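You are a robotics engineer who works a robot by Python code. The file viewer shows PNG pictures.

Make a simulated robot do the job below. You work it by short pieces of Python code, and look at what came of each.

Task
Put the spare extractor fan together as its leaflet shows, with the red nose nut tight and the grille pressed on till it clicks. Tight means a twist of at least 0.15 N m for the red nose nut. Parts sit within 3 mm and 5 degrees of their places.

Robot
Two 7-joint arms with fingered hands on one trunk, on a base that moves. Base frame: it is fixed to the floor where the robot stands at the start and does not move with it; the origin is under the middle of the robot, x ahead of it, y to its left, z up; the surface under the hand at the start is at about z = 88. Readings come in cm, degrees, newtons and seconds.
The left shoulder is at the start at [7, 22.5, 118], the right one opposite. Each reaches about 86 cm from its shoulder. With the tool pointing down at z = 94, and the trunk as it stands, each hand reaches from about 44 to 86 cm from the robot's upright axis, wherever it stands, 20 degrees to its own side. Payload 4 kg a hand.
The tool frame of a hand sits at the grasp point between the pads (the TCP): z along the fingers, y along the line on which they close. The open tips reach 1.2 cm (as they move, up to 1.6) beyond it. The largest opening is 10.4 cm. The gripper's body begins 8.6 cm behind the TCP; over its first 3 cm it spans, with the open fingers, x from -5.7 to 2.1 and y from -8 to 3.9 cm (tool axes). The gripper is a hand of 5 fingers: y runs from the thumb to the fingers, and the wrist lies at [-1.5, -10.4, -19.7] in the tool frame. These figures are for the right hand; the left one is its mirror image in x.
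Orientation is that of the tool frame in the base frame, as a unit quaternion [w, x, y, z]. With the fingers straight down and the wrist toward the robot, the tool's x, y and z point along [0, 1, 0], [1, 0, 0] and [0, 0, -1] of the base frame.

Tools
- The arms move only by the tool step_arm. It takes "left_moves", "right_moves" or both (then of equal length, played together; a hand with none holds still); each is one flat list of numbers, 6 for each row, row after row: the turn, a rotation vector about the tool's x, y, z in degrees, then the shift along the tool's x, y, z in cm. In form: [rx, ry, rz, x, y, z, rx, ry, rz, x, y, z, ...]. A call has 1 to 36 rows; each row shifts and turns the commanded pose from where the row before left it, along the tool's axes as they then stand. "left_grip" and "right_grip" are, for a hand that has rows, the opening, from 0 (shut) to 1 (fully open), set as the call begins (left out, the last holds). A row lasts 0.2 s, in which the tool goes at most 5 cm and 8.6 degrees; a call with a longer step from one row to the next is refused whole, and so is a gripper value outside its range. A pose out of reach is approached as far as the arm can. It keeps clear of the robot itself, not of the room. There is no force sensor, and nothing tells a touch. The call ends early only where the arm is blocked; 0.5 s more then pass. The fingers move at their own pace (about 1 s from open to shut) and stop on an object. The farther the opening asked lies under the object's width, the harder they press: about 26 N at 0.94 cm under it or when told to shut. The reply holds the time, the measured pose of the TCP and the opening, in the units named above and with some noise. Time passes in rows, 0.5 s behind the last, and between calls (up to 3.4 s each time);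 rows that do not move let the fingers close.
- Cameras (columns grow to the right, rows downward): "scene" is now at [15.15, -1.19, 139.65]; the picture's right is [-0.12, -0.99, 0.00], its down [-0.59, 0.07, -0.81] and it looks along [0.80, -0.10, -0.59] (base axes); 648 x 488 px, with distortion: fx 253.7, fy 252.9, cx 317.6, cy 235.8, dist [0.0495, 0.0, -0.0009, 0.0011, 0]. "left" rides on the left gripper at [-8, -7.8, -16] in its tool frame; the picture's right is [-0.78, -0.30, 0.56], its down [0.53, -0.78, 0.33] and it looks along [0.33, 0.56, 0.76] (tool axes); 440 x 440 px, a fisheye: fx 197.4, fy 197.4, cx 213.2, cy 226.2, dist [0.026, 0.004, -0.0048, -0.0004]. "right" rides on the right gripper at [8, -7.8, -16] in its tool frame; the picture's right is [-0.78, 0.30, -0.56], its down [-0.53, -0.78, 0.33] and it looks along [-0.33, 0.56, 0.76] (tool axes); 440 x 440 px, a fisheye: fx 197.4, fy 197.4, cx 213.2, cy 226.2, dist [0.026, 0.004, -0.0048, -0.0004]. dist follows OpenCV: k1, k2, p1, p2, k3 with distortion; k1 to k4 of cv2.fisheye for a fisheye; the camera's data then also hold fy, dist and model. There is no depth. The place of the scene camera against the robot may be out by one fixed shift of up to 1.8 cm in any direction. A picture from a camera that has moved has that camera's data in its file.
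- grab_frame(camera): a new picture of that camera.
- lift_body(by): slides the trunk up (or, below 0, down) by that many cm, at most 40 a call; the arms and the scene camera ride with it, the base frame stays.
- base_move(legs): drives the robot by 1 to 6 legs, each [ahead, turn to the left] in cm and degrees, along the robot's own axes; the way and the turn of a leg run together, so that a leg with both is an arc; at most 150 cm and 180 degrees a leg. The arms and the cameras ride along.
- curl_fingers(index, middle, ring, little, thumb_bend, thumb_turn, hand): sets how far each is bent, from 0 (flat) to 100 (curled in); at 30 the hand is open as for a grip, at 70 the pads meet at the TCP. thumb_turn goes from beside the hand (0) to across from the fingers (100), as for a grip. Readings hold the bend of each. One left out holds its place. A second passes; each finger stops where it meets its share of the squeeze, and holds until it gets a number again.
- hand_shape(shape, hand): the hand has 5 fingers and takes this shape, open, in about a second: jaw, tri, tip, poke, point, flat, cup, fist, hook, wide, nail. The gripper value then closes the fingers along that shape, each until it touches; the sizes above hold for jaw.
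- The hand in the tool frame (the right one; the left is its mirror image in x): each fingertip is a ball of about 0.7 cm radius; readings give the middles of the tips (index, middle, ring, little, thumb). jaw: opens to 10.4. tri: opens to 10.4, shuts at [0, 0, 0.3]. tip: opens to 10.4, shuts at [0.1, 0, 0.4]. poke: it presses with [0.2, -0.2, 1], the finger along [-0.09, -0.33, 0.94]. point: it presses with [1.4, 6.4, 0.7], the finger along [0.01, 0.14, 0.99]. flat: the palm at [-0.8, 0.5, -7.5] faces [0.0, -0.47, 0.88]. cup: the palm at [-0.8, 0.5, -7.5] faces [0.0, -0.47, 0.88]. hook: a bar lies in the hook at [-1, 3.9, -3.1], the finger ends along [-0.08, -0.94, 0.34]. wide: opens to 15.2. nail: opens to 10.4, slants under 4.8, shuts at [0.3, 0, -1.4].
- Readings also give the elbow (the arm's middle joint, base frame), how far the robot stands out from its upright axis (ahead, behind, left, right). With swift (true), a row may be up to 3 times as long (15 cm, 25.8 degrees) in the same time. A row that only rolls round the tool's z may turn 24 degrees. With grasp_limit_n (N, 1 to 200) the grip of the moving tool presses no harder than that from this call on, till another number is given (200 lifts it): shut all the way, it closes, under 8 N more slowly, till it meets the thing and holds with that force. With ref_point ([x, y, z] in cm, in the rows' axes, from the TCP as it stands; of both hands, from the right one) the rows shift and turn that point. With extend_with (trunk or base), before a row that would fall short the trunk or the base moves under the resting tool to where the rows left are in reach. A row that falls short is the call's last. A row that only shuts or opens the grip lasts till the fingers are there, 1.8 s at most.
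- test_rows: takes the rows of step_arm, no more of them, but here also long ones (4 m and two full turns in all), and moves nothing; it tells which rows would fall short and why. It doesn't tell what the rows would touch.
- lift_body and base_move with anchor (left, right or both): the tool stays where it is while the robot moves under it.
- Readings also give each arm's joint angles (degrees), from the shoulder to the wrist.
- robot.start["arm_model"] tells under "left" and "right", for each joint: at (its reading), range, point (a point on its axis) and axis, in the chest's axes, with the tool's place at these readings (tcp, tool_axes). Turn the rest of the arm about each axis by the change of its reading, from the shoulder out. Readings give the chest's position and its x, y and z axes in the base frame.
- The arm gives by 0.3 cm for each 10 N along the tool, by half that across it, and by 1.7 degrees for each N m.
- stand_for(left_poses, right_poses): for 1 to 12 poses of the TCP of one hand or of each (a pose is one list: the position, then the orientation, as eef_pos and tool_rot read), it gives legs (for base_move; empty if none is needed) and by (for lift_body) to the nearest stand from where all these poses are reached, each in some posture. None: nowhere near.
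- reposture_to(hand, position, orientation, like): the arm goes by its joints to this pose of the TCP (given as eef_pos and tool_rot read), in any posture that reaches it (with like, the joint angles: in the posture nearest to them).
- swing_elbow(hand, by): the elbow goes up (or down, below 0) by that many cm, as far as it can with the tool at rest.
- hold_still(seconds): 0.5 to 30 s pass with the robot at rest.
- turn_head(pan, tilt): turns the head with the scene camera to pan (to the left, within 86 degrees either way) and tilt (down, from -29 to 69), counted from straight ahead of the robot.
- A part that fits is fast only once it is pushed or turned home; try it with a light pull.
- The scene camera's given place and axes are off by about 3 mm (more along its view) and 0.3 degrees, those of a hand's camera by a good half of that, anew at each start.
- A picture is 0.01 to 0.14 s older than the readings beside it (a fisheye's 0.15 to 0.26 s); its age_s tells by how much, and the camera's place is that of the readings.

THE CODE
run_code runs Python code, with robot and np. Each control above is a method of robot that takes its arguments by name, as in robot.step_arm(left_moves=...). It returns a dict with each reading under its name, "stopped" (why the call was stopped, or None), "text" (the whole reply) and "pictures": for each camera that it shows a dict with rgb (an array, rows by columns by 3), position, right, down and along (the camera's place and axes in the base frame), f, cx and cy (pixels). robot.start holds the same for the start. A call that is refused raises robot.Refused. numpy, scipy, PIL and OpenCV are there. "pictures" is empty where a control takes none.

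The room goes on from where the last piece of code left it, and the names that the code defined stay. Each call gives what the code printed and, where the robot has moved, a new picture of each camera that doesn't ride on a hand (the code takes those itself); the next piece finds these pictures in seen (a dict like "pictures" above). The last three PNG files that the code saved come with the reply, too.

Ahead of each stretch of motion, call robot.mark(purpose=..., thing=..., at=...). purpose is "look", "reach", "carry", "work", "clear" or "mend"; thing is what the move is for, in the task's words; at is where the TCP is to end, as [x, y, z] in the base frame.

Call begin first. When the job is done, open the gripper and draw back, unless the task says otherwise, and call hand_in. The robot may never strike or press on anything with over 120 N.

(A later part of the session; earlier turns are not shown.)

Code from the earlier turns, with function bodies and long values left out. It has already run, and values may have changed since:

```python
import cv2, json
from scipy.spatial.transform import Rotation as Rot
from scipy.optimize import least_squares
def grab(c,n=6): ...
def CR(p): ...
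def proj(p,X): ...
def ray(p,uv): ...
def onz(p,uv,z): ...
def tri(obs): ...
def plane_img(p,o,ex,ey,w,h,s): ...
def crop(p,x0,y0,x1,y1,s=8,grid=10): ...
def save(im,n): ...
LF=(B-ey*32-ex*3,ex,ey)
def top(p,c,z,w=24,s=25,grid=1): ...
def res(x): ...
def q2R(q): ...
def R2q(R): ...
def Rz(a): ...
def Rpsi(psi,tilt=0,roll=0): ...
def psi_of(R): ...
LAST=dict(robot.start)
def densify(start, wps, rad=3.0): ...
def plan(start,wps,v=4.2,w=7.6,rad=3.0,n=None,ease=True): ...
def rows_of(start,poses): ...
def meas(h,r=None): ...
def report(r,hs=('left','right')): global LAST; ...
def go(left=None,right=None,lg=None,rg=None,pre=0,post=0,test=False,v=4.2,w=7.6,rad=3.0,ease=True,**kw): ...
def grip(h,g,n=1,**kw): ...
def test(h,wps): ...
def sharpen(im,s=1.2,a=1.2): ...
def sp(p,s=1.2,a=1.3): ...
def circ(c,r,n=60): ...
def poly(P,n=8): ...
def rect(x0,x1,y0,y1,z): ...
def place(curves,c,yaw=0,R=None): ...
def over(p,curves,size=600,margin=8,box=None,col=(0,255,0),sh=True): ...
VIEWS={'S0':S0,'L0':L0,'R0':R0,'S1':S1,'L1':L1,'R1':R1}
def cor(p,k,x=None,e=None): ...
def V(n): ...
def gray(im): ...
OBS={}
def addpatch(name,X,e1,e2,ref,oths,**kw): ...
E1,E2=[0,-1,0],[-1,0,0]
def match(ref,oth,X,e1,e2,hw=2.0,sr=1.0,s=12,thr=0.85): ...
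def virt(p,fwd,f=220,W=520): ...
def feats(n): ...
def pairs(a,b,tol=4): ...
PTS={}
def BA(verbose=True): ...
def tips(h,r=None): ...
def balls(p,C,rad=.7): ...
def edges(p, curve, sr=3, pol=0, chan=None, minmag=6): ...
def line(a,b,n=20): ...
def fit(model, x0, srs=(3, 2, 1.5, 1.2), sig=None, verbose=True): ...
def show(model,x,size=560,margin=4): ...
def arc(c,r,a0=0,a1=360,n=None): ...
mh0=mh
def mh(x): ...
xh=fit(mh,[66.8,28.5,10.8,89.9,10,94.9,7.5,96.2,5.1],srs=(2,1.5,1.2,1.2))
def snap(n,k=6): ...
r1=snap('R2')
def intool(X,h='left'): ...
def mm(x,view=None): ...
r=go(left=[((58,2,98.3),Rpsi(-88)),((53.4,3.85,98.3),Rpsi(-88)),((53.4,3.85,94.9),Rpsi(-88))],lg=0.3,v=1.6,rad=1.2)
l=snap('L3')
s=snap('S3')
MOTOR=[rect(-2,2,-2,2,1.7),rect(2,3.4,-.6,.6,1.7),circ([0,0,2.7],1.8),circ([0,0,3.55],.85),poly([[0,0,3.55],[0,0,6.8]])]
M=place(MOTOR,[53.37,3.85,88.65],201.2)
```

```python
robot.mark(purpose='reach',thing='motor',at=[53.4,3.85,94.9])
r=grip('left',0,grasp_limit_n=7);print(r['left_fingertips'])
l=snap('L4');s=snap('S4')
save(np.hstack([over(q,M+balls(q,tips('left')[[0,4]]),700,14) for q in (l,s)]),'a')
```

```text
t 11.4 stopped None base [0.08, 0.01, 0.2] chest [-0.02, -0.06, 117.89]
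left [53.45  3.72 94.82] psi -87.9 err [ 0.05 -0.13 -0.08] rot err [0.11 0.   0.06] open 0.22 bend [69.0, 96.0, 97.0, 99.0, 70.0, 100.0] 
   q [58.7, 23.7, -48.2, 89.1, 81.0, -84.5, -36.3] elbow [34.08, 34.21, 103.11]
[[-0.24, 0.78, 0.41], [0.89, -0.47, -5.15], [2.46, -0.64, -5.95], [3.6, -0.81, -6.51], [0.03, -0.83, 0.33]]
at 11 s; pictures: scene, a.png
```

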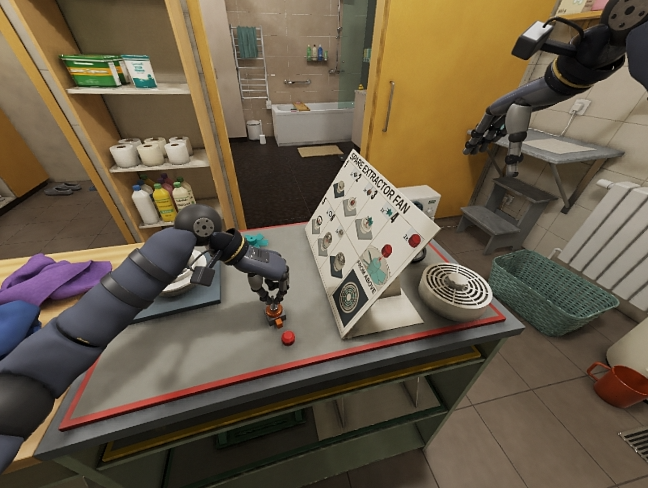

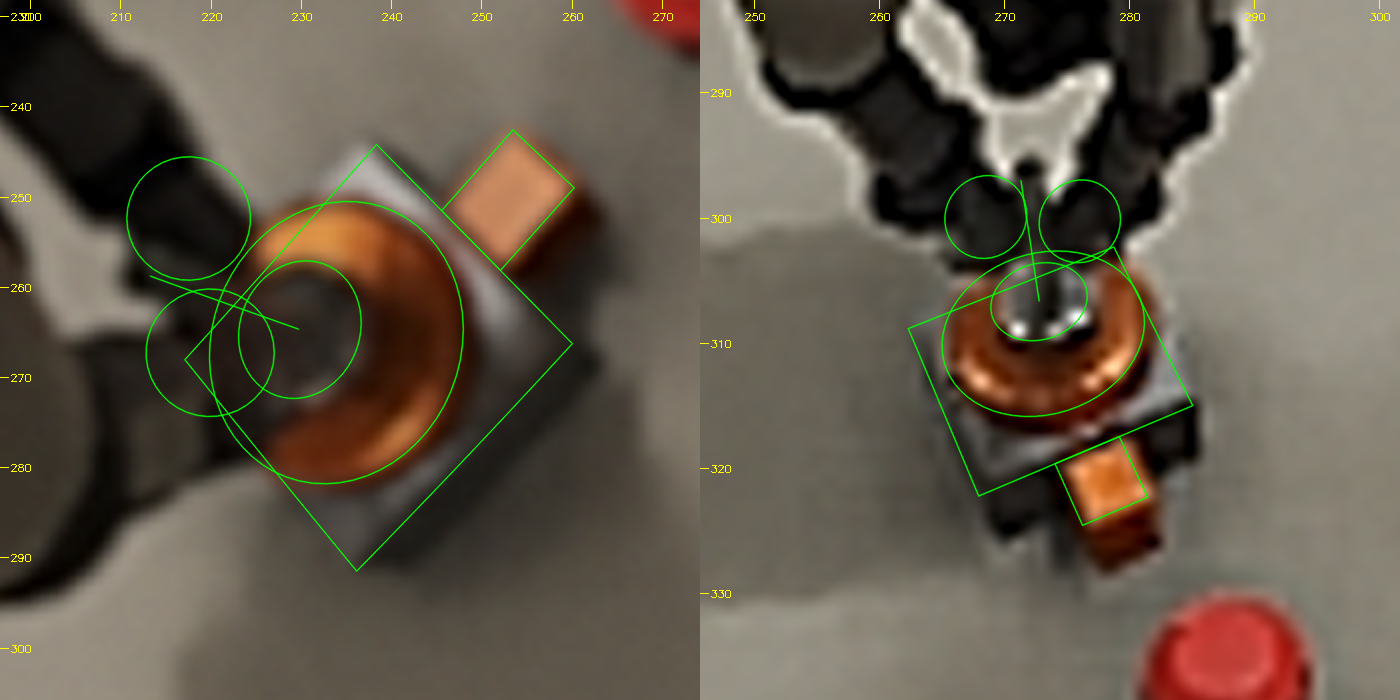

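```python
p0,R0_=meas('left');MT=(R0_.T@(np.array([53.37,3.85,88.65])-p0),R0_.T@Rz(201.2));print(MT)
robot.mark(purpose='carry',thing='motor',at=[53.6,4.3,99])
r=go(left=[((53.6,4.3,99),Rpsi(-88))],lg=0,pre=1,v=1.3,grasp_limit_n=18);print(r['left_fingertips'])
l=snap('L5');s=snap('S5')
def held(T,curves,h='left'):
    p,R=meas(h);return place(curves,p+R@T[0],R=R@T[1])
save(np.hstack([over(q,held(MT,MOTOR),700,14) for q in (l,s)]),'a')
```

```text
(array([-0.08, -0.12,  6.17]), array([[-0.94,  0.33,  0.  ],
       [ 0.33,  0.94, -0.  ],
       [-0.  , -0.  , -1.  ]]))
t 13.1 stopped None base [0.08, 0.01, 0.2] chest [0.01, -0.05, 117.89]
left [53.61  4.25 99.03] psi -87.8 err [ 0.01 -0.05  0.03] rot err [0.23 0.   0.18] open 0.15 bend [70.0, 100.0, 100.0, 100.0, 70.0, 100.0] 
   q [62.7, 23.6, -46.5, 89.3, 83.4, -88.2, -34.0] elbow [34.9, 34.26, 104.88]
[[-0.08, 0.75, 0.4], [0.91, -0.2, -5.91], [2.55, -0.39, -6.47], [3.74, -0.46, -7.05], [0.08, -0.6, 0.18]]
at 13 s; pictures: scene, a.png
```

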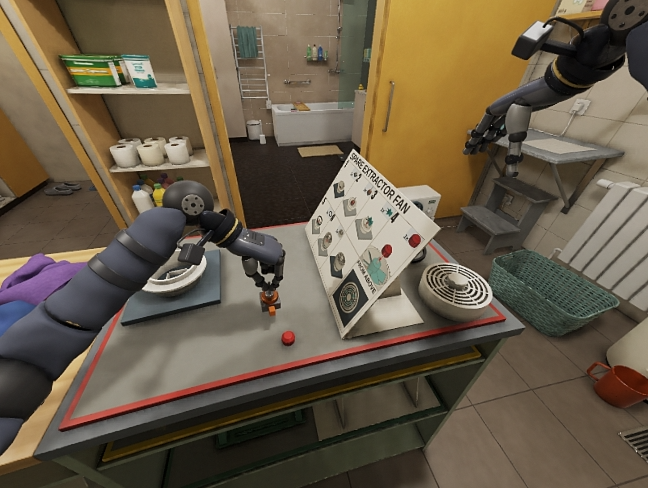

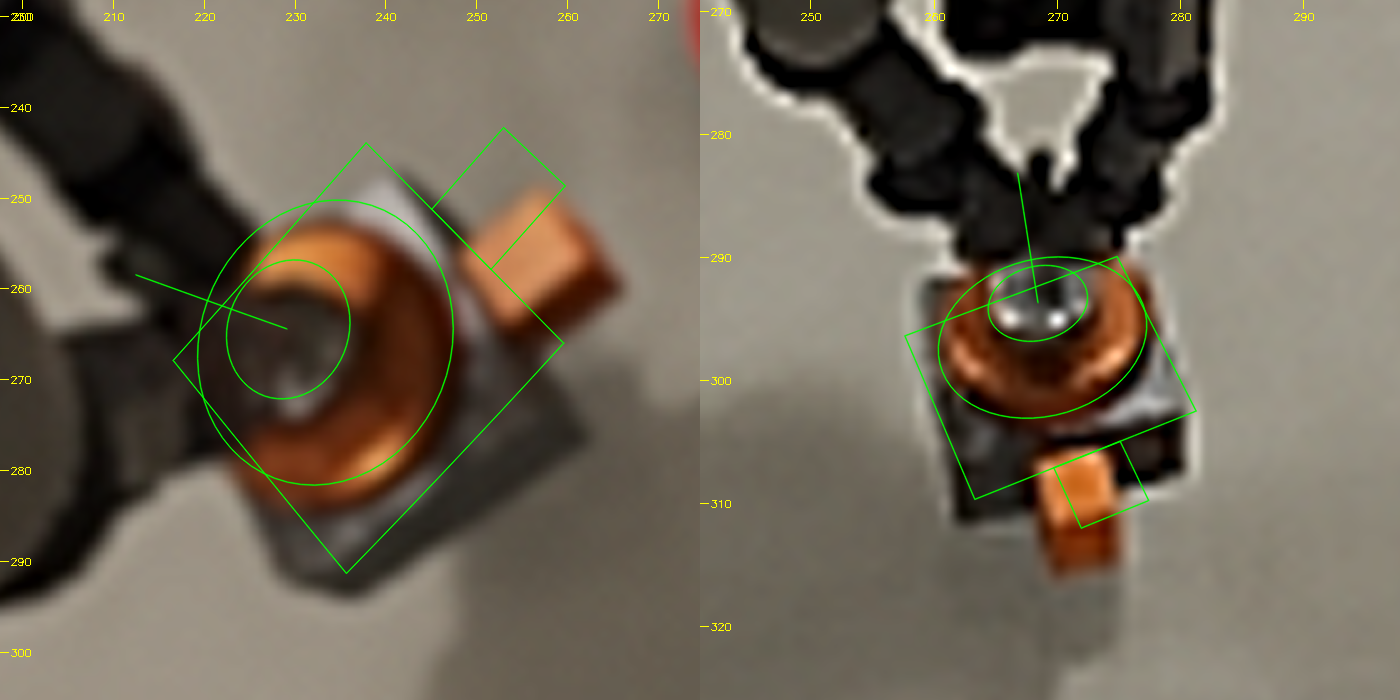

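```python
robot.mark(purpose='carry',thing='motor',at=[66.5,28.45,103.8])
r=go(left=[((57,11,105),Rpsi(-62)),((66.5,28.45,103.8),Rpsi(4))],v=3,w=6.5,rad=5);print(r['left_fingertips'])
l=snap('L6');s=snap('S6')
save(crop(sp(l),170,200,310,340,8,10),'a');save(crop(s,120,200,220,310,9,10),'b')
```

```text
t 16.7 stopped None base [0.08, 0.01, 0.2] chest [0.01, -0.04, 118.04]
left [ 66.51  28.42 103.9 ] psi 3.9 err [ 0.01 -0.03  0.1 ] rot err [ 0.16  0.01 -0.11] open 0.0 bend [70.0, 100.0, 100.0, 100.0, 70.0, 100.0] 
   q [67.3, 39.4, -42.8, 85.3, 46.1, -87.9, 31.4] elbow [32.11, 42.2, 109.34]
[[-0.16, 0.4, 0.38], [0.86, -0.18, -5.7], [2.52, -0.52, -6.5], [3.65, -0.62, -7.01], [0.38, -0.19, 0.21]]
at 22 s; pictures: scene, a.png, b.png
```

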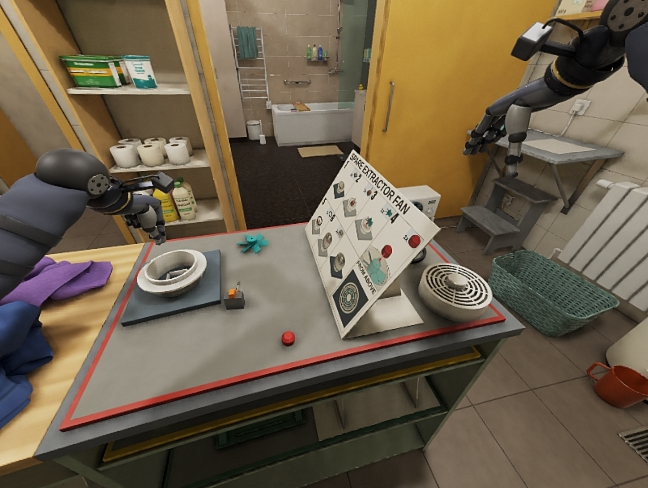

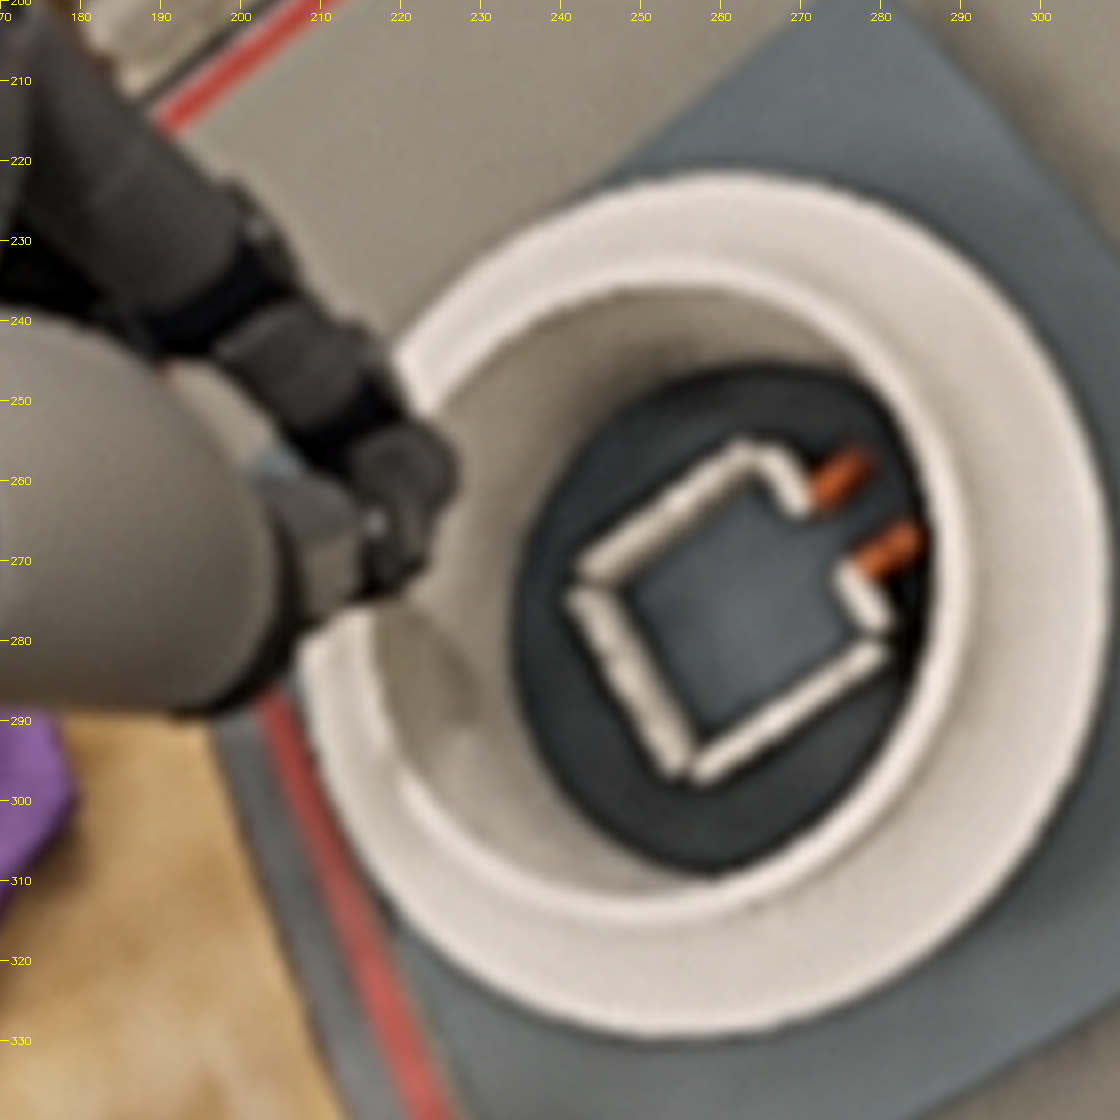

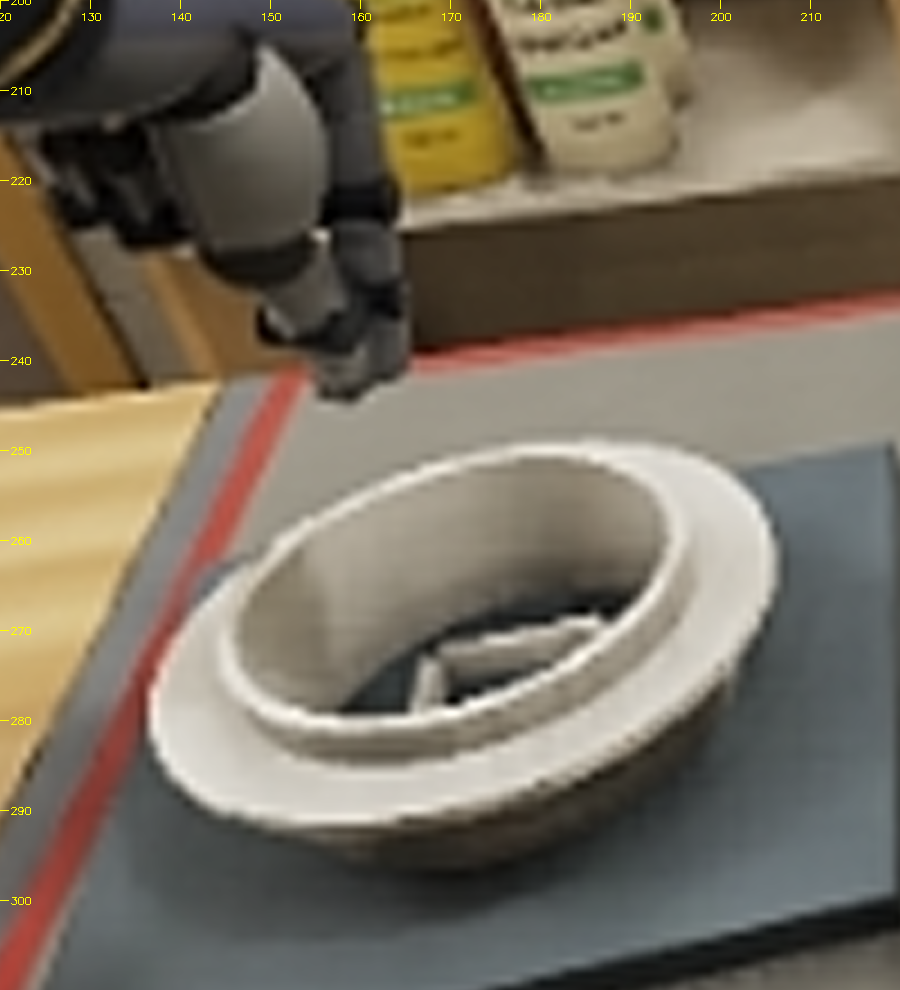

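```python
l=snap('L6',10);s=snap('S6',10);r2=snap('R3')
save(crop(sp(l),0,0,440,440,2.4,20),'a');save(crop(s,210,270,260,320,18,5),'b')
u=proj(l,[58,14,90]);print(u);save(crop(sp(l),u[0]-40,u[1]-40,u[0]+40,u[1]+40,11,10),'c')
```

```text
[374.32 285.73]
at 35 s; pictures: a.png, b.png, c.png
```

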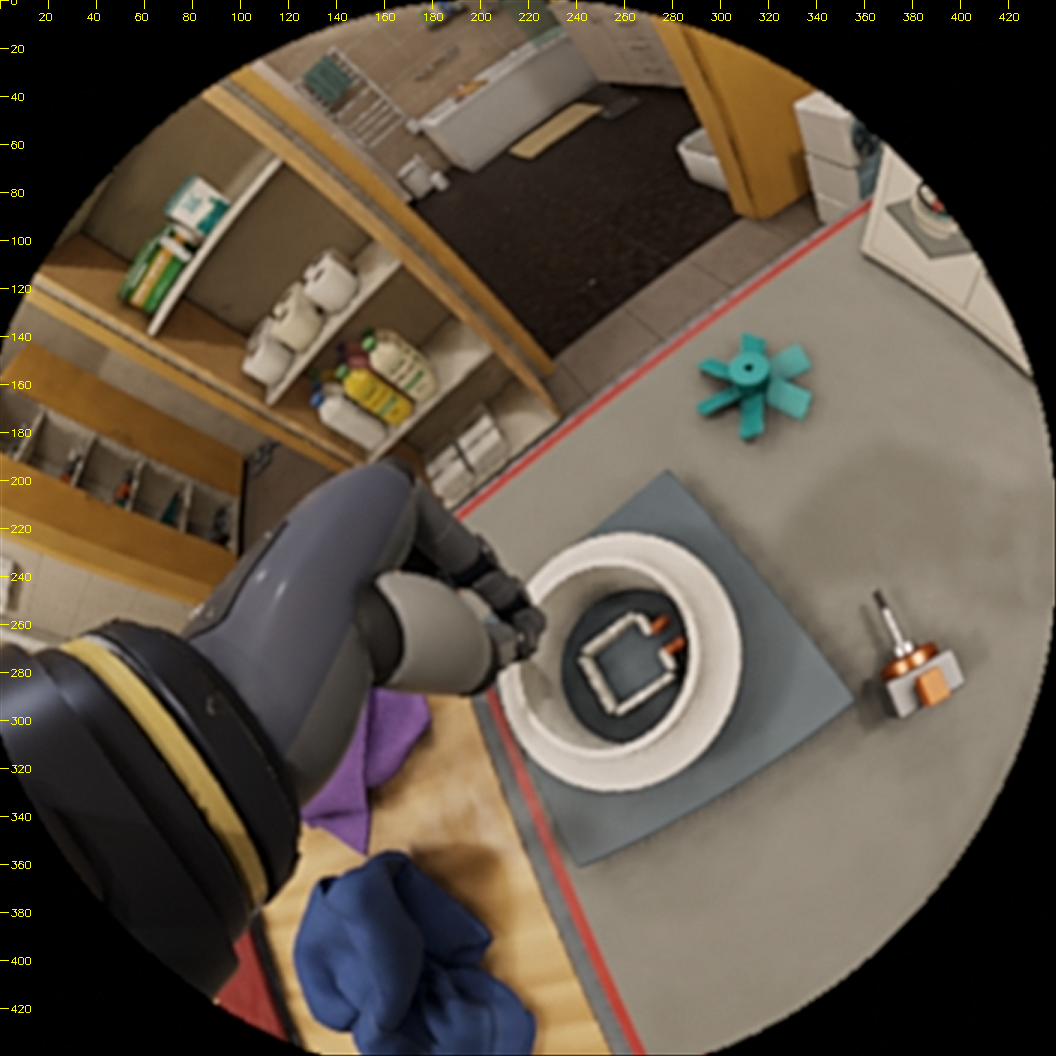

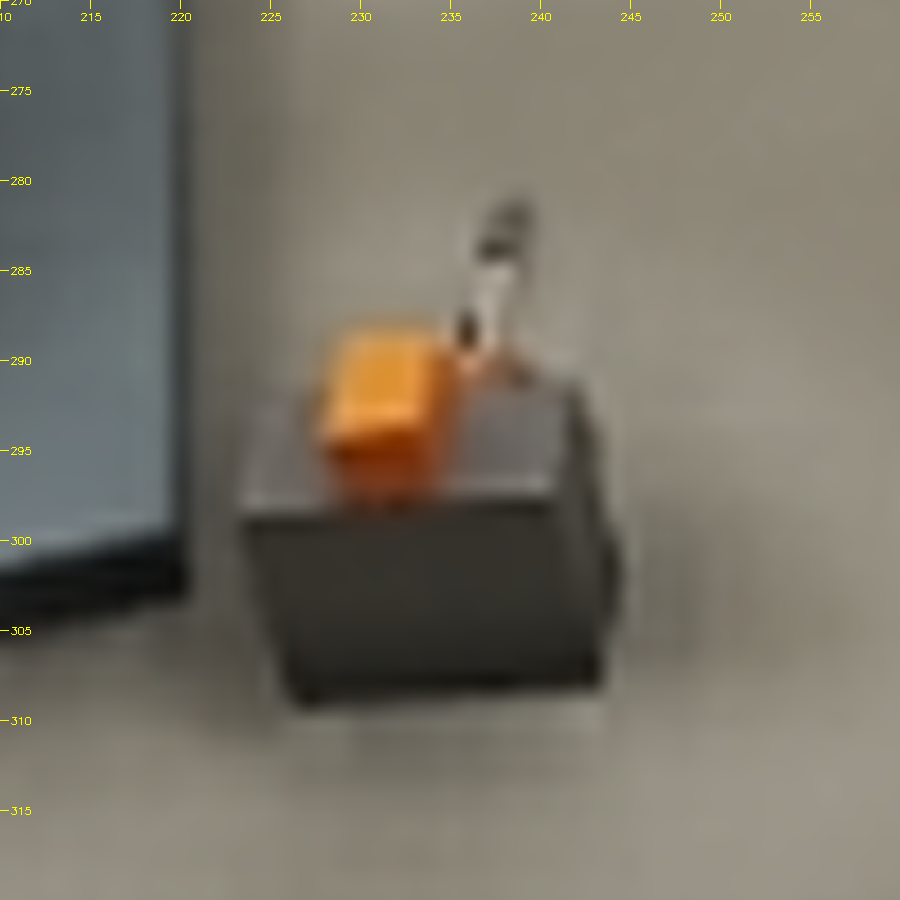

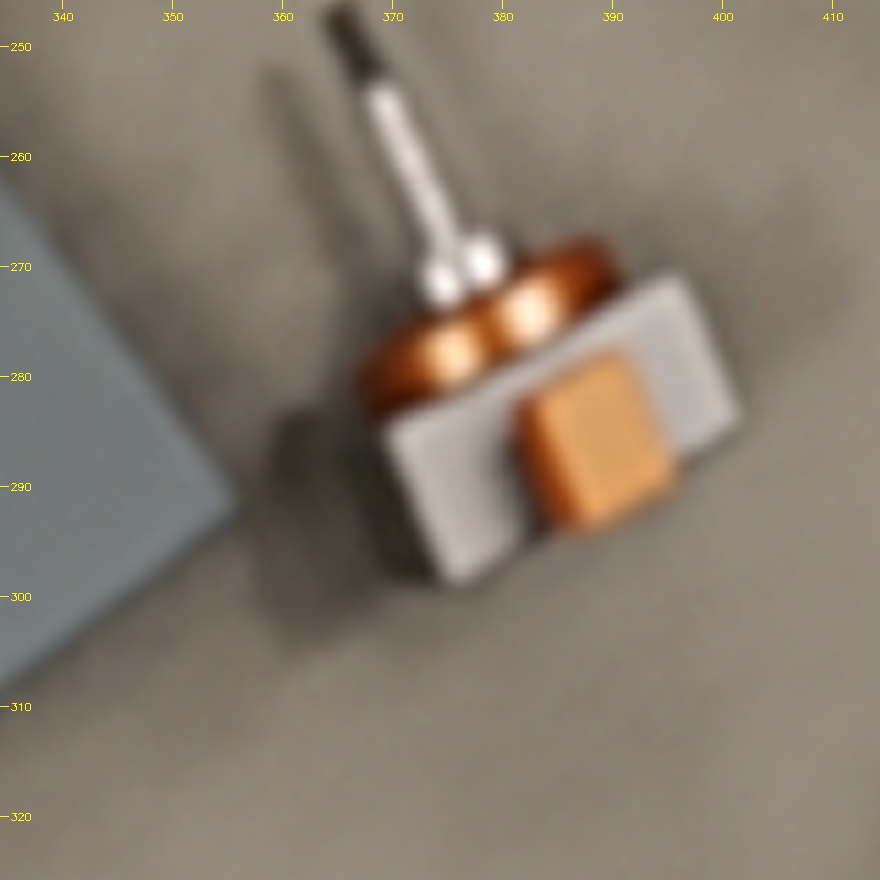

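```python
for a,b in [('L6','L0'),('L6','S6'),('L6','R0')]: print(a,b,pairs(a,b))
save(crop(sp(l),285,130,345,190,14,5),'c')
OBS['imp']['L6']=(311.7,153.4)
for k in ('pNR','pFR'): OBS.pop(k,None)
print(addpatch('pFR',[78.3,20.6,90.1],E1,E2,'L6',['L0','L1','S1','S6','R0'],hw=1.5,sr=1))
print(addpatch('pNR',[58.6,16.7,90.1],E1,E2,'L6',['L0','L1'],hw=1.5,sr=1))
OBS['tip2']={'L2':(279.3,248.8),'S2':(272.3,296.0),'L3':(212.3,258.4)}
OBS['c1']={'L2':(292,233.7),'L3':(238.3,243.7)}
for n in ('L2','L3'):
    for i in range(27):
        k='lf%d'%i
        if k in OBS and k in PTS:
            X=PTS[k];u=proj(V(n),X)
            if 20<u[0]<420 and 20<u[1]<420:
                m=match(V('L1'),V(n),X,LF[1],LF[2],hw=1.8,sr=.8,thr=.93)
                if m:OBS[k][n]=m[0]
BA()
vv={n:V(n) for n in VIEWS};l=vv['L6'];s=vv['S6']
print({k:PTS[k] for k in('imp','pFR','pNR','tip2','c1','key','tip','nut')})
def mh(x):
    o=[(m[0],m[1],0) for m in mh0(x)]
    cx,cy,yaw,zp,hp,zf,rf,zr,ri=x;c=np.array([cx,cy,0]);Q=Rz(yaw);p=l;az=np.degrees(np.arctan2(cy-p['position'][1],cx-p['position'][0]))
    o+=[(p,arc([cx,cy,zf],rf,az+30,az+330),0),(p,arc([cx,cy,zr],ri,az+30,az+330),0),(p,arc([cx,cy,zp],ri,az-90,az+90),0),(p,line(c+Q@[-hp,9,zp],c+Q@[-hp,-9,zp]),0),(p,line(c+Q@[-9,-hp,zp],c+Q@[9,-hp,zp]),0),(p,line(c+Q@[hp,-9,zp],c+Q@[hp,-4,zp],8),0)]
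    return o
xh=fit(mh,xh,srs=(2,1.5,1.2,1.2))
save(np.hstack([top(sp(l),xh[:2],z,12,55) for z in (90.2,91.1)]),'a')
def Rlie(yaw): # motor x(key) up, motor z(shaft) along yaw
    z=Rz(yaw)@[1,0,0];x=np.array([0,0,1.]);return np.stack([x,np.cross(z,x),z],1)
def boxe(x0,x1,y0,y1,z0,z1):
    return [rect(x0,x1,y0,y1,z0),rect(x0,x1,y0,y1,z1)]+[line([x,y,z0],[x,y,z1],4) for x in(x0,x1) for y in(y0,y1)]
def ml(x):
    cx,cy,cz,yaw,hb,kx,L=x;R=Rlie(yaw);c=np.array([cx,cy,cz]);W=lambda v:c+R@np.array(v,float)
    return [(l,[W([2,2,0]),W([2,-2,0]),W([2,-2,hb]),W([2,2,hb]),W([0,0,L])]),(s,[W([2,2,0]),W([2,-2,0]),W([-2,2,0]),W([-2,-2,0]),W([0,0,L])])]
UV=[[(402,283.5),(375.3,299.5),(369,284.7),(395.8,270.3),(364.8,246.3)],[(240.8,297.5),(223.2,298.7),(243.3,308.2),(226.2,309.5),(238.5,281.5)]]
def f(x): return np.concatenate([(proj(p,np.array(X))-u).ravel() for (p,X),u in zip(ml(x),UV)])
print(Rlie(0))
for sgn in (1,-1):
    if sgn<0: UV=[[u[1],u[0],u[3],u[2],u[4]] if i==0 else [u[1],u[0],u[3],u[2],u[4]] for i,u in enumerate(UV)]
    q=least_squares(f,[55.5,12.5,90.7,0,1.7,3.4,6.8]);print(q.x,q.cost,q.fun)
    if q.cost<10: xl=q.x
M=place(boxe(-2,2,-2,2,0,xl[4])+boxe(2,3.4,-.6,.6,0,1.6)+[circ([0,0,xl[4]],1.8),circ([0,0,2.7],1.8),circ([0,0,3.5],.85),line([0,0,3.5],[0,0,xl[6]])],xl[:3],R=Rlie(xl[3]))
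save(np.hstack([over(q,M,700,6) for q in (l,s)]),'b')
```

```text
L6 L0 53
L6 S6 47
L6 R0 37
['L6', 'L0', 'L1', 'S1', 'S6', 'R0']
['L6']
S [ 0.4   0.14  1.22 -0.21  0.01 -0.32] +- [0.1  0.14 0.15 0.08 0.1  0.1 ]
L [-0.01  0.09  0.01 -0.14  0.18 -0.05] +- [0.1  0.08 0.12 0.08 0.08 0.09]
R [ 0.11  0.14 -0.05 -0.09 -0.15  0.08] +- [0.11 0.09 0.13 0.09 0.09 0.1 ]
S0 26 med err 0.08 [-0.   -0.    0.   -0.01  0.   -0.02]
L0 119 med err 0.18 [ 0.01  0.   -0.01  0.03  0.02  0.04]
R0 171 med err 0.10 [ 0.02 -0.03 -0.01 -0.04 -0.   -0.  ]
S1 101 med err 0.10 [-0.   -0.01 -0.   -0.01 -0.    0.01]
L1 32 med err 0.14 [ 0.04  0.07 -0.02 -0.07  0.05 -0.02]
R1 109 med err 0.12 [-0.01  0.03  0.01  0.03 -0.02  0.01]
L2 24 med err 0.12 [-0.05 -0.04  0.01  0.07 -0.03  0.05]
S2 1 med err 0.08 [-0.    0.   -0.   -0.01 -0.01 -0.  ]
L3 25 med err 0.07 [ 0.01 -0.02 -0.01  0.01 -0.02  0.02]
L6 139 med err 0.13 [-0.01  0.    0.02 -0.06 -0.01 -0.1 ]
S6 48 med err 0.15 [ 0.    0.    0.    0.02  0.01 -0.01]
{'imp': array([81.42, 11.34, 91.16]), 'pFR': array([78.54, 20.59, 89.94]), 'pNR': array([58.6 , 17.08, 89.33]), 'tip2': array([53.42,  3.62, 95.55]), 'c1': array([52.26,  0.98, 90.21]), 'key': array([56.98,  0.99, 90.22]), 'tip': array([59.66,  1.07, 95.77]), 'nut': array([47.06,  0.73, 90.38])}
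fit [66.57, 28.47, 11.08, 90.25, 9.99, 94.15, 7.66, 95.6, 5.18] n 630 med 0.20
[[ 0.  0.  1.]
 [ 0. -1.  0.]
 [ 1.  0.  0.]]
[  56.64   13.13   90.7    -2.02    1.94 -103.97    6.9 ] 0.7580678961739805 [ 0.02  0.52 -0.23 -0.4   0.39  0.11  0.18 -0.36 -0.39  0.09 -0.05 -0.21 -0.46 -0.24  0.3   0.21  0.11  0.1   0.08  0.26]
[  56.64   13.13   90.7  -182.02   -1.94   85.37   -6.9 ] 0.7580678941208123 [-0.23 -0.4   0.02  0.52  0.18 -0.36  0.39  0.11 -0.39  0.09 -0.46 -0.24 -0.05 -0.21  0.11  0.1   0.3   0.21  0.08  0.26]
at 35 s; pictures: c.png, a.png, b.png
```

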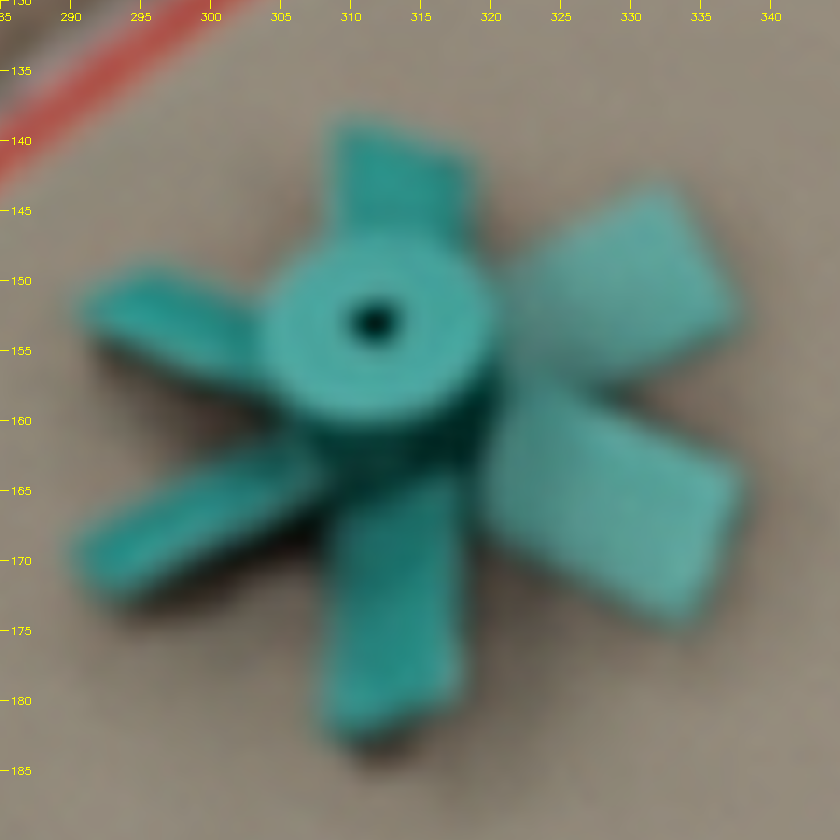

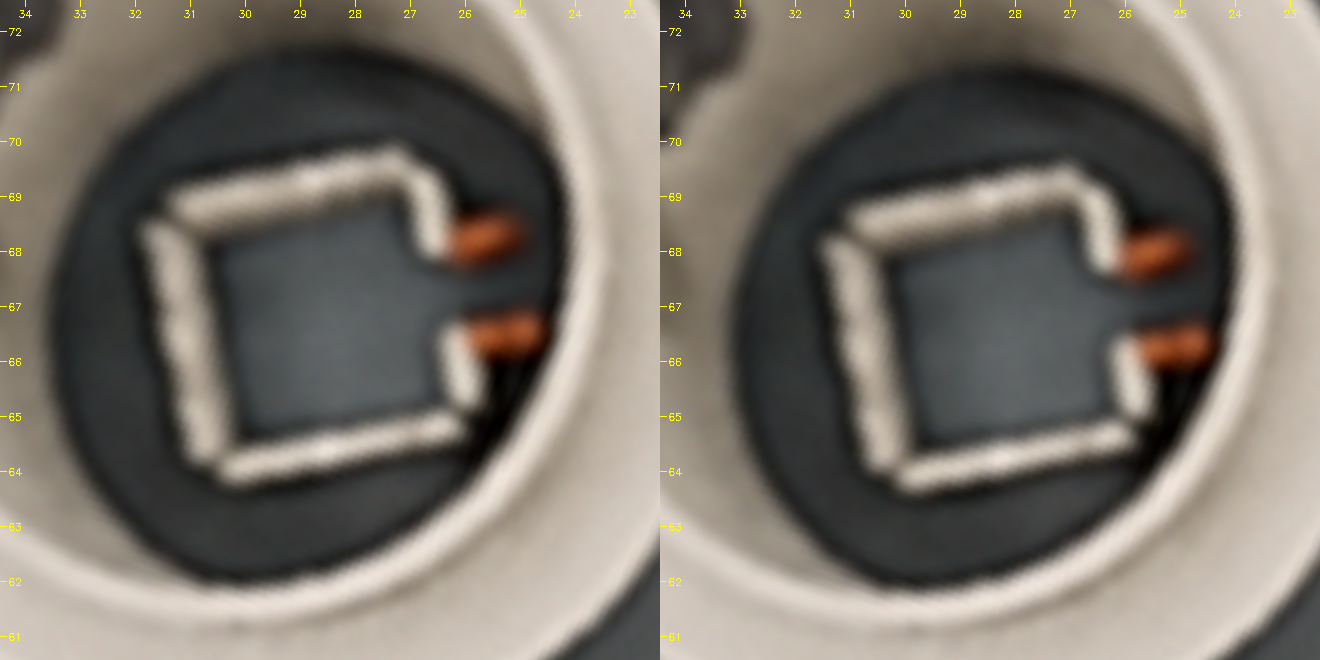

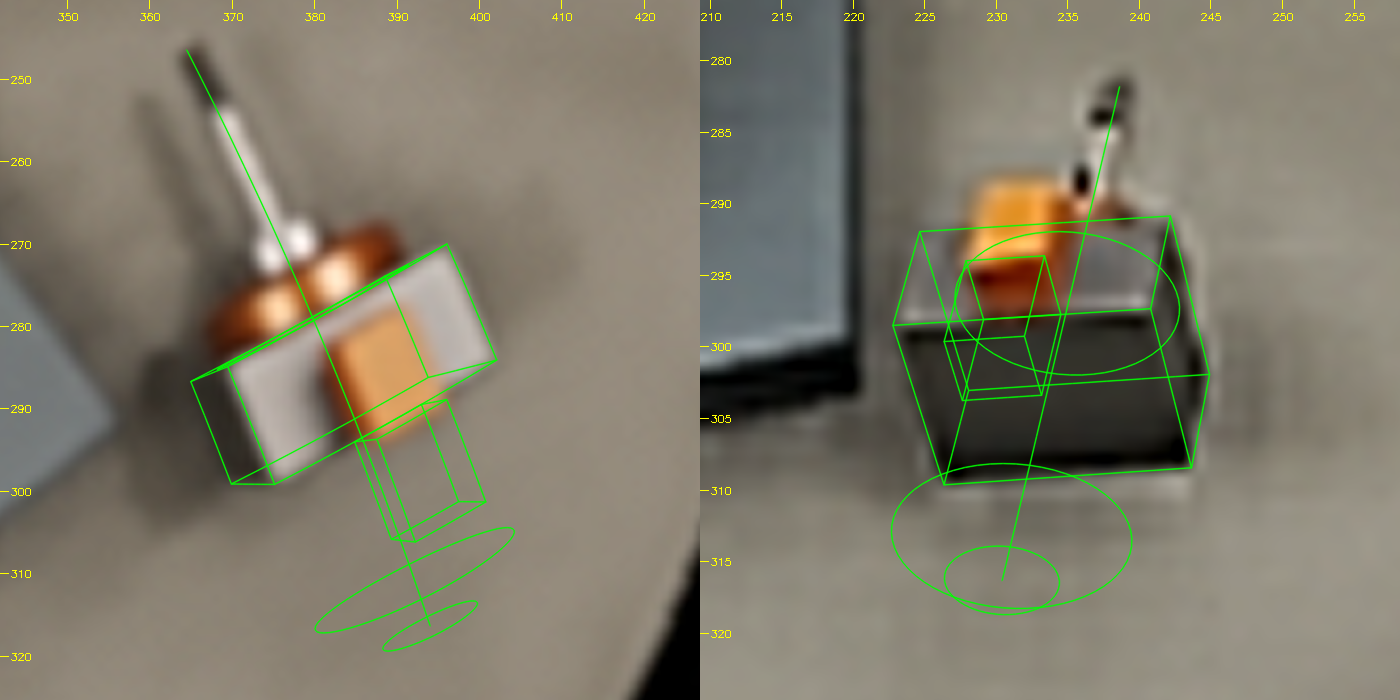

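```python
xl=np.array([56.64,13.13,90.7,-2.02,1.94,3.4,6.9])
MOTB=boxe(-2,2,-2,2,0,1.95)+boxe(2,3.35,-.6,.6,0,1.6)+[circ([0,0,1.95],1.8),circ([0,0,2.8],1.8),circ([0,0,3.55],.85),line([0,0,3.55],[0,0,6.9])]
edge=np.array([56.64,13.13,88.7]);ds=Rz(-2)@[1,0,0];up=np.array([0,0,1.])
def arcp(th,sg=5.6,h=2.0):
    t=np.radians(th);return edge+ds*(sg*np.cos(t)-h*np.sin(t))+up*(sg*np.sin(t)+h*np.cos(t)+0.45)
P0=arcp(0);print(P0,arcp(90))
robot.mark(purpose='mend',thing='motor',at=P0.round(1).tolist())
r=go(left=[((62.4,13.5,100),Rpsi(-86)),(P0+[0,0,4],Rpsi(-92)),(P0,Rpsi(-92))],lg=0.25,v=3,rad=2.5,grasp_limit_n=4);print(r['left_fingertips'])
l=snap('L7',4);s=snap('S7',4)
M=place(MOTB,xl[:3],R=Rlie(-2))
save(np.hstack([over(q,M+balls(q,tips('left')[[0,4]]),700,10) for q in (l,s)]),'a')
```

```text
[62.24 12.93 91.15] [54.64 13.2  94.75]
t 39.2 stopped None base [0.08, 0.01, 0.2] chest [-0.01, -0.04, 118.08]
left [62.34 12.85 91.25] psi -91.9 err [ 0.1  -0.08  0.1 ] rot err [ 0.11 -0.    0.05] open 2.47 bend [59.0, 93.0, 95.0, 96.0, 60.0, 100.0] 
   q [63.4, 22.1, -45.8, 59.2, 85.1, -88.1, -65.8] elbow [35.5, 33.78, 105.23]
[[-0.01, 1.99, 0.38], [0.78, -0.39, -4.71], [2.49, -0.73, -5.55], [3.59, -0.81, -6.25], [0.0, -2.09, 0.29]]
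at 39 s; pictures: scene, a.png
```

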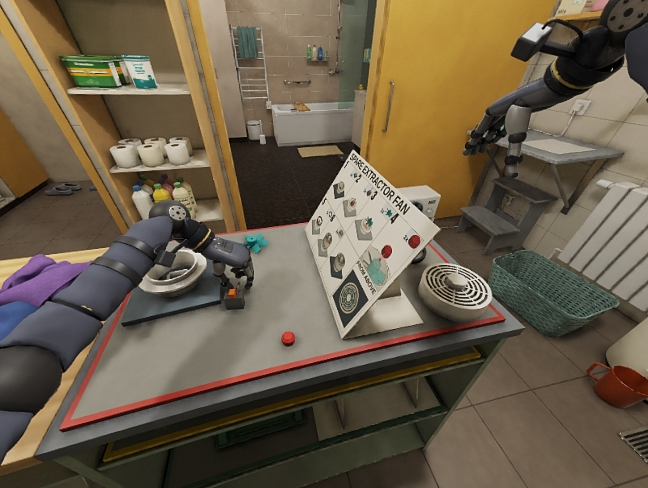

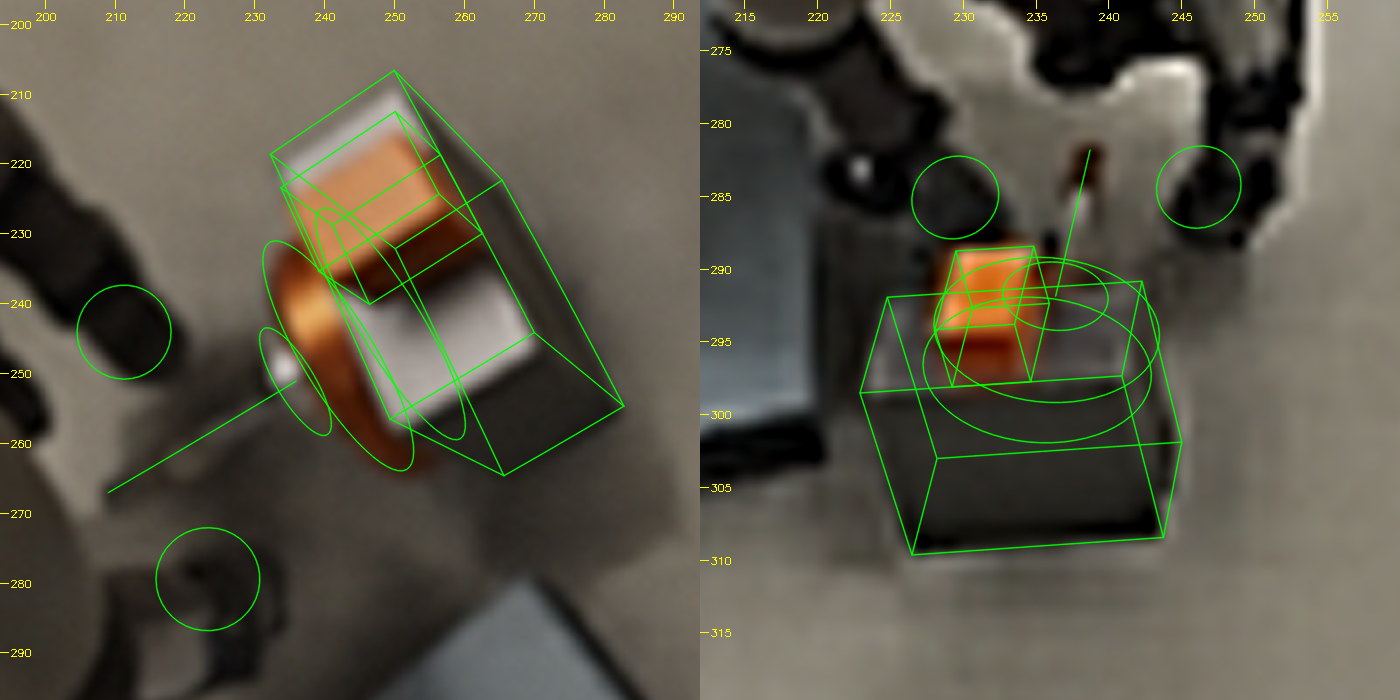

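```python
robot.mark(purpose='mend',thing='motor',at=arcp(50).round(1).tolist())
r=grip('left',0,grasp_limit_n=4);print(r['left_fingertips'])
r=go(left=[(arcp(t),Rpsi(-92)) for t in (10,20,30,40,50)],v=0.9,rad=0);print(r['left_fingertips'])
l=snap('L8',3);s=snap('S8',3)
def Mth(th):
    Q=Rot.from_rotvec(np.cross(ds,up)*th,degrees=True).as_matrix();return place(MOTB,edge+Q@[0,0,2.],R=Q@Rlie(-2))
save(np.hstack([over(q,Mth(50),700,10) for q in (l,s)]),'a')
```

```text
t 40.5 stopped None base [0.08, 0.01, 0.2] chest [0.01, -0.04, 118.08]
left [62.36 12.82 91.26] psi -91.9 err [ 0.12 -0.11  0.11] rot err [ 0.11 -0.    0.05] open 0.0 bend [69.0, 93.0, 95.0, 96.0, 68.0, 100.0] 
   q [63.4, 22.1, -45.8, 59.2, 85.1, -88.0, -65.8] elbow [35.5, 33.78, 105.23]
[[-0.1, 0.32, 0.34], [0.78, -0.39, -4.71], [2.46, -0.68, -5.63], [3.59, -0.81, -6.25], [0.02, -1.19, 0.28]]
t 42.6 stopped None base [0.08, 0.01, 0.2] chest [-0.0, -0.04, 118.08]
left [58.74 13.11 94.64] psi -91.7 err [ 0.03  0.05 -0.09] rot err [ 0.11 -0.12  0.28] open 0.0 bend [70.0, 97.0, 99.0, 100.0, 68.0, 100.0] 
   q [61.5, 27.2, -43.7, 73.3, 86.7, -90.8, -56.7] elbow [34.03, 36.58, 105.41]
[[-0.16, 0.2, 0.4], [0.8, -0.27, -5.35], [2.39, -0.6, -6.08], [3.62, -0.7, -6.72], [0.07, -0.88, 0.22]]
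at 43 s; pictures: scene, a.png
```

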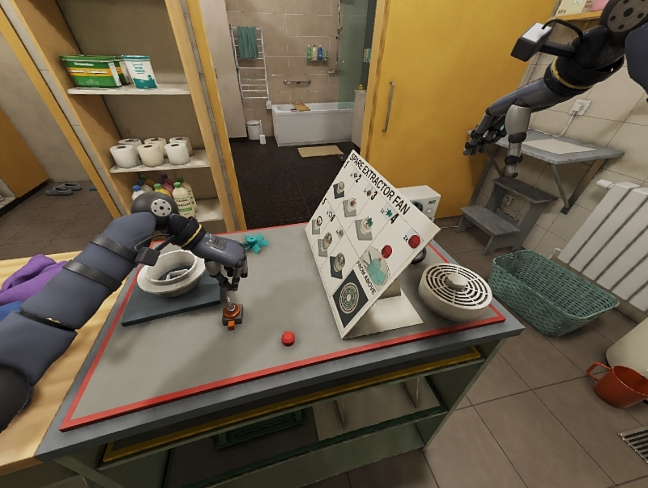

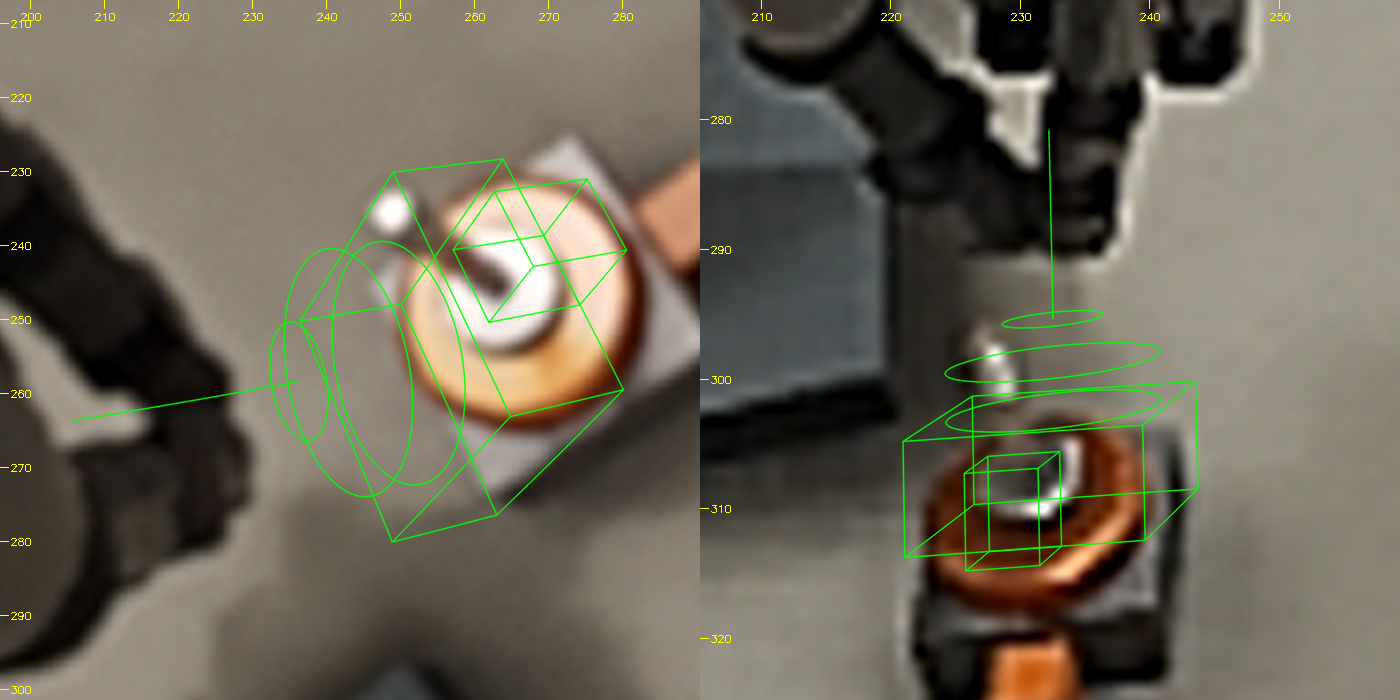

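```python
def mup(views):
    def m(x):
        cx,cy,yaw,z0=x[:4];c=np.array([cx,cy,z0]);o=[]
        for p in views:
            for a in range(4):
                Q=Rz(yaw+90*a);n=Q@[1,0,0];vis=n@(p['position']-(c+2*n))>0.5
                if a==0: segs=[(-1.8,-1),(1,1.8)]
                else: segs=[(-1.8,-1),(1,1.8)] if not vis else [(-1.8,1.8)]
                for s0,s1 in segs: o.append((p,line(c+Q@[2,s0,1.95],c+Q@[2,s1,1.95],6),0))
            Q=Rz(yaw)
            for sg in(-.6,.6):o.append((p,line(c+Q@[2.4,sg,1.6],c+Q@[3.2,sg,1.6],5),0,[1,0,-1]))
        return o
    return m
Cn=np.array([onz(l,u,90.65) for u in [(273,225),(262,274.5)]]);print(Cn,tri([(l,(248.8,235.5)),(s,(227.3,296.8))]))
d=Cn[0]-Cn[1];c=Cn.mean(0);print(c,np.degrees(np.arctan2(d[1],d[0])))
xm=fit(mup([l]),[c[0],c[1],np.degrees(np.arctan2(d[1],d[0]))-45+360,88.7],sig=[1,1,10,.02])
M=place(MOTB,[xm[0],xm[1],88.7],xm[2])
save(np.hstack([over(q,M,700,10) for q in (l,s)]),'a')
```

```text
[[52.5  11.24 90.65]
 [56.21 15.43 90.65]] (array([54.42, 13.21, 95.65]), [[-0.5, -0.1], [-0.1, 0.2]])
[54.35 13.33 90.65] -131.43908802967115
fit [54.38, 13.19, 183.07, 88.38] n 46 med 0.16
at 43 s; pictures: a.png
```

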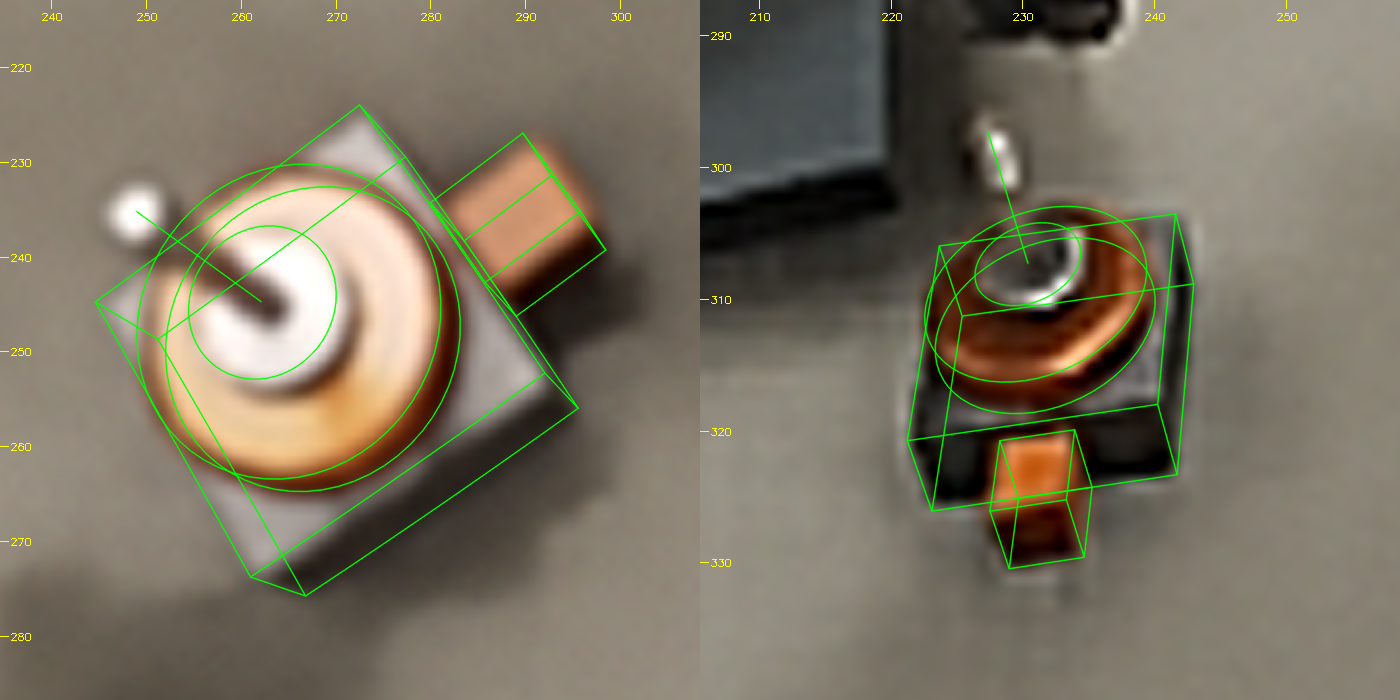

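```python
G=np.array([54.33,13.3,91.3])
robot.mark(purpose='mend',thing='motor',at=G.tolist())
r=robot.hand_shape(shape='tri',hand='left');report(r,['left'])
r=go(left=[((54.4,13.3,94.3),Rpsi(-87)),(G,Rpsi(-87))],lg=0.48,v=1.4,rad=1.8);print(r['left_fingertips'])
l=snap('L9',4);s=snap('S9',4)
M=place(MOTB,[54.36,13.25,88.55],183)
save(np.hstack([over(q,M+balls(q,tips('left')[[0,1,4]]),700,10) for q in (l,s)]),'a')
def side(p,h='left',x=0,R_=None,pos=None):
    P_,R=meas(h) if R_ is None else (pos,R_)
    im=plane_img(p,P_+R@[x,-8,-9],R[:,1],R[:,2],16,13,45)
    for k in range(-7,8): X=int((k+8)*45);cv2.line(im,(X,0),(X,585),(255,255,0) if abs(k) in(0,5) else (120,120,0),1);cv2.putText(im,str(k),(X+2,12),0,.4,(255,255,0),1)
    for k in range(-8,4): Y=int((k+9)*45);cv2.line(im,(0,Y),(720,Y),(120,120,0),1);cv2.putText(im,str(k),(2,Y-2),0,.4,(255,255,0),1)
    return im
save(np.hstack([side(s),side(V('S1'),R_=Rpsi(-88.1),pos=np.array([60.05,1.06,100.95]))]),'b')
```

```text
t 43.5 stopped None base [0.08, 0.01, 0.2] chest [-0.0, -0.04, 118.08]
left [58.75 13.08 94.63] psi -91.8 err [ 0.04  0.02 -0.1 ] rot err [ 0.11 -0.    0.17] open 9.41 bend [31.0, 37.0, 97.0, 97.0, 34.0, 98.0] 
   q [61.5, 27.1, -43.8, 73.2, 86.7, -90.8, -56.7] elbow [33.96, 36.03, 105.02]
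t 45.6 stopped None base [0.08, 0.01, 0.2] chest [-0.02, -0.08, 117.93]
left [54.38 13.26 91.35] psi -87.0 err [ 0.05 -0.04  0.05] rot err [-0.11 -0.   -0.02] open 4.89 bend [51.0, 51.0, 95.0, 96.0, 51.0, 100.0] 
   q [52.8, 34.0, -43.9, 88.0, 85.3, -84.2, -47.8] elbow [30.2, 39.98, 101.97]
[[-0.9, 3.25, 0.38], [0.88, 3.18, 0.39], [2.53, -0.65, -5.59], [3.64, -0.8, -6.17], [0.0, -3.17, 0.25]]
at 46 s; pictures: scene, a.png, b.png
```

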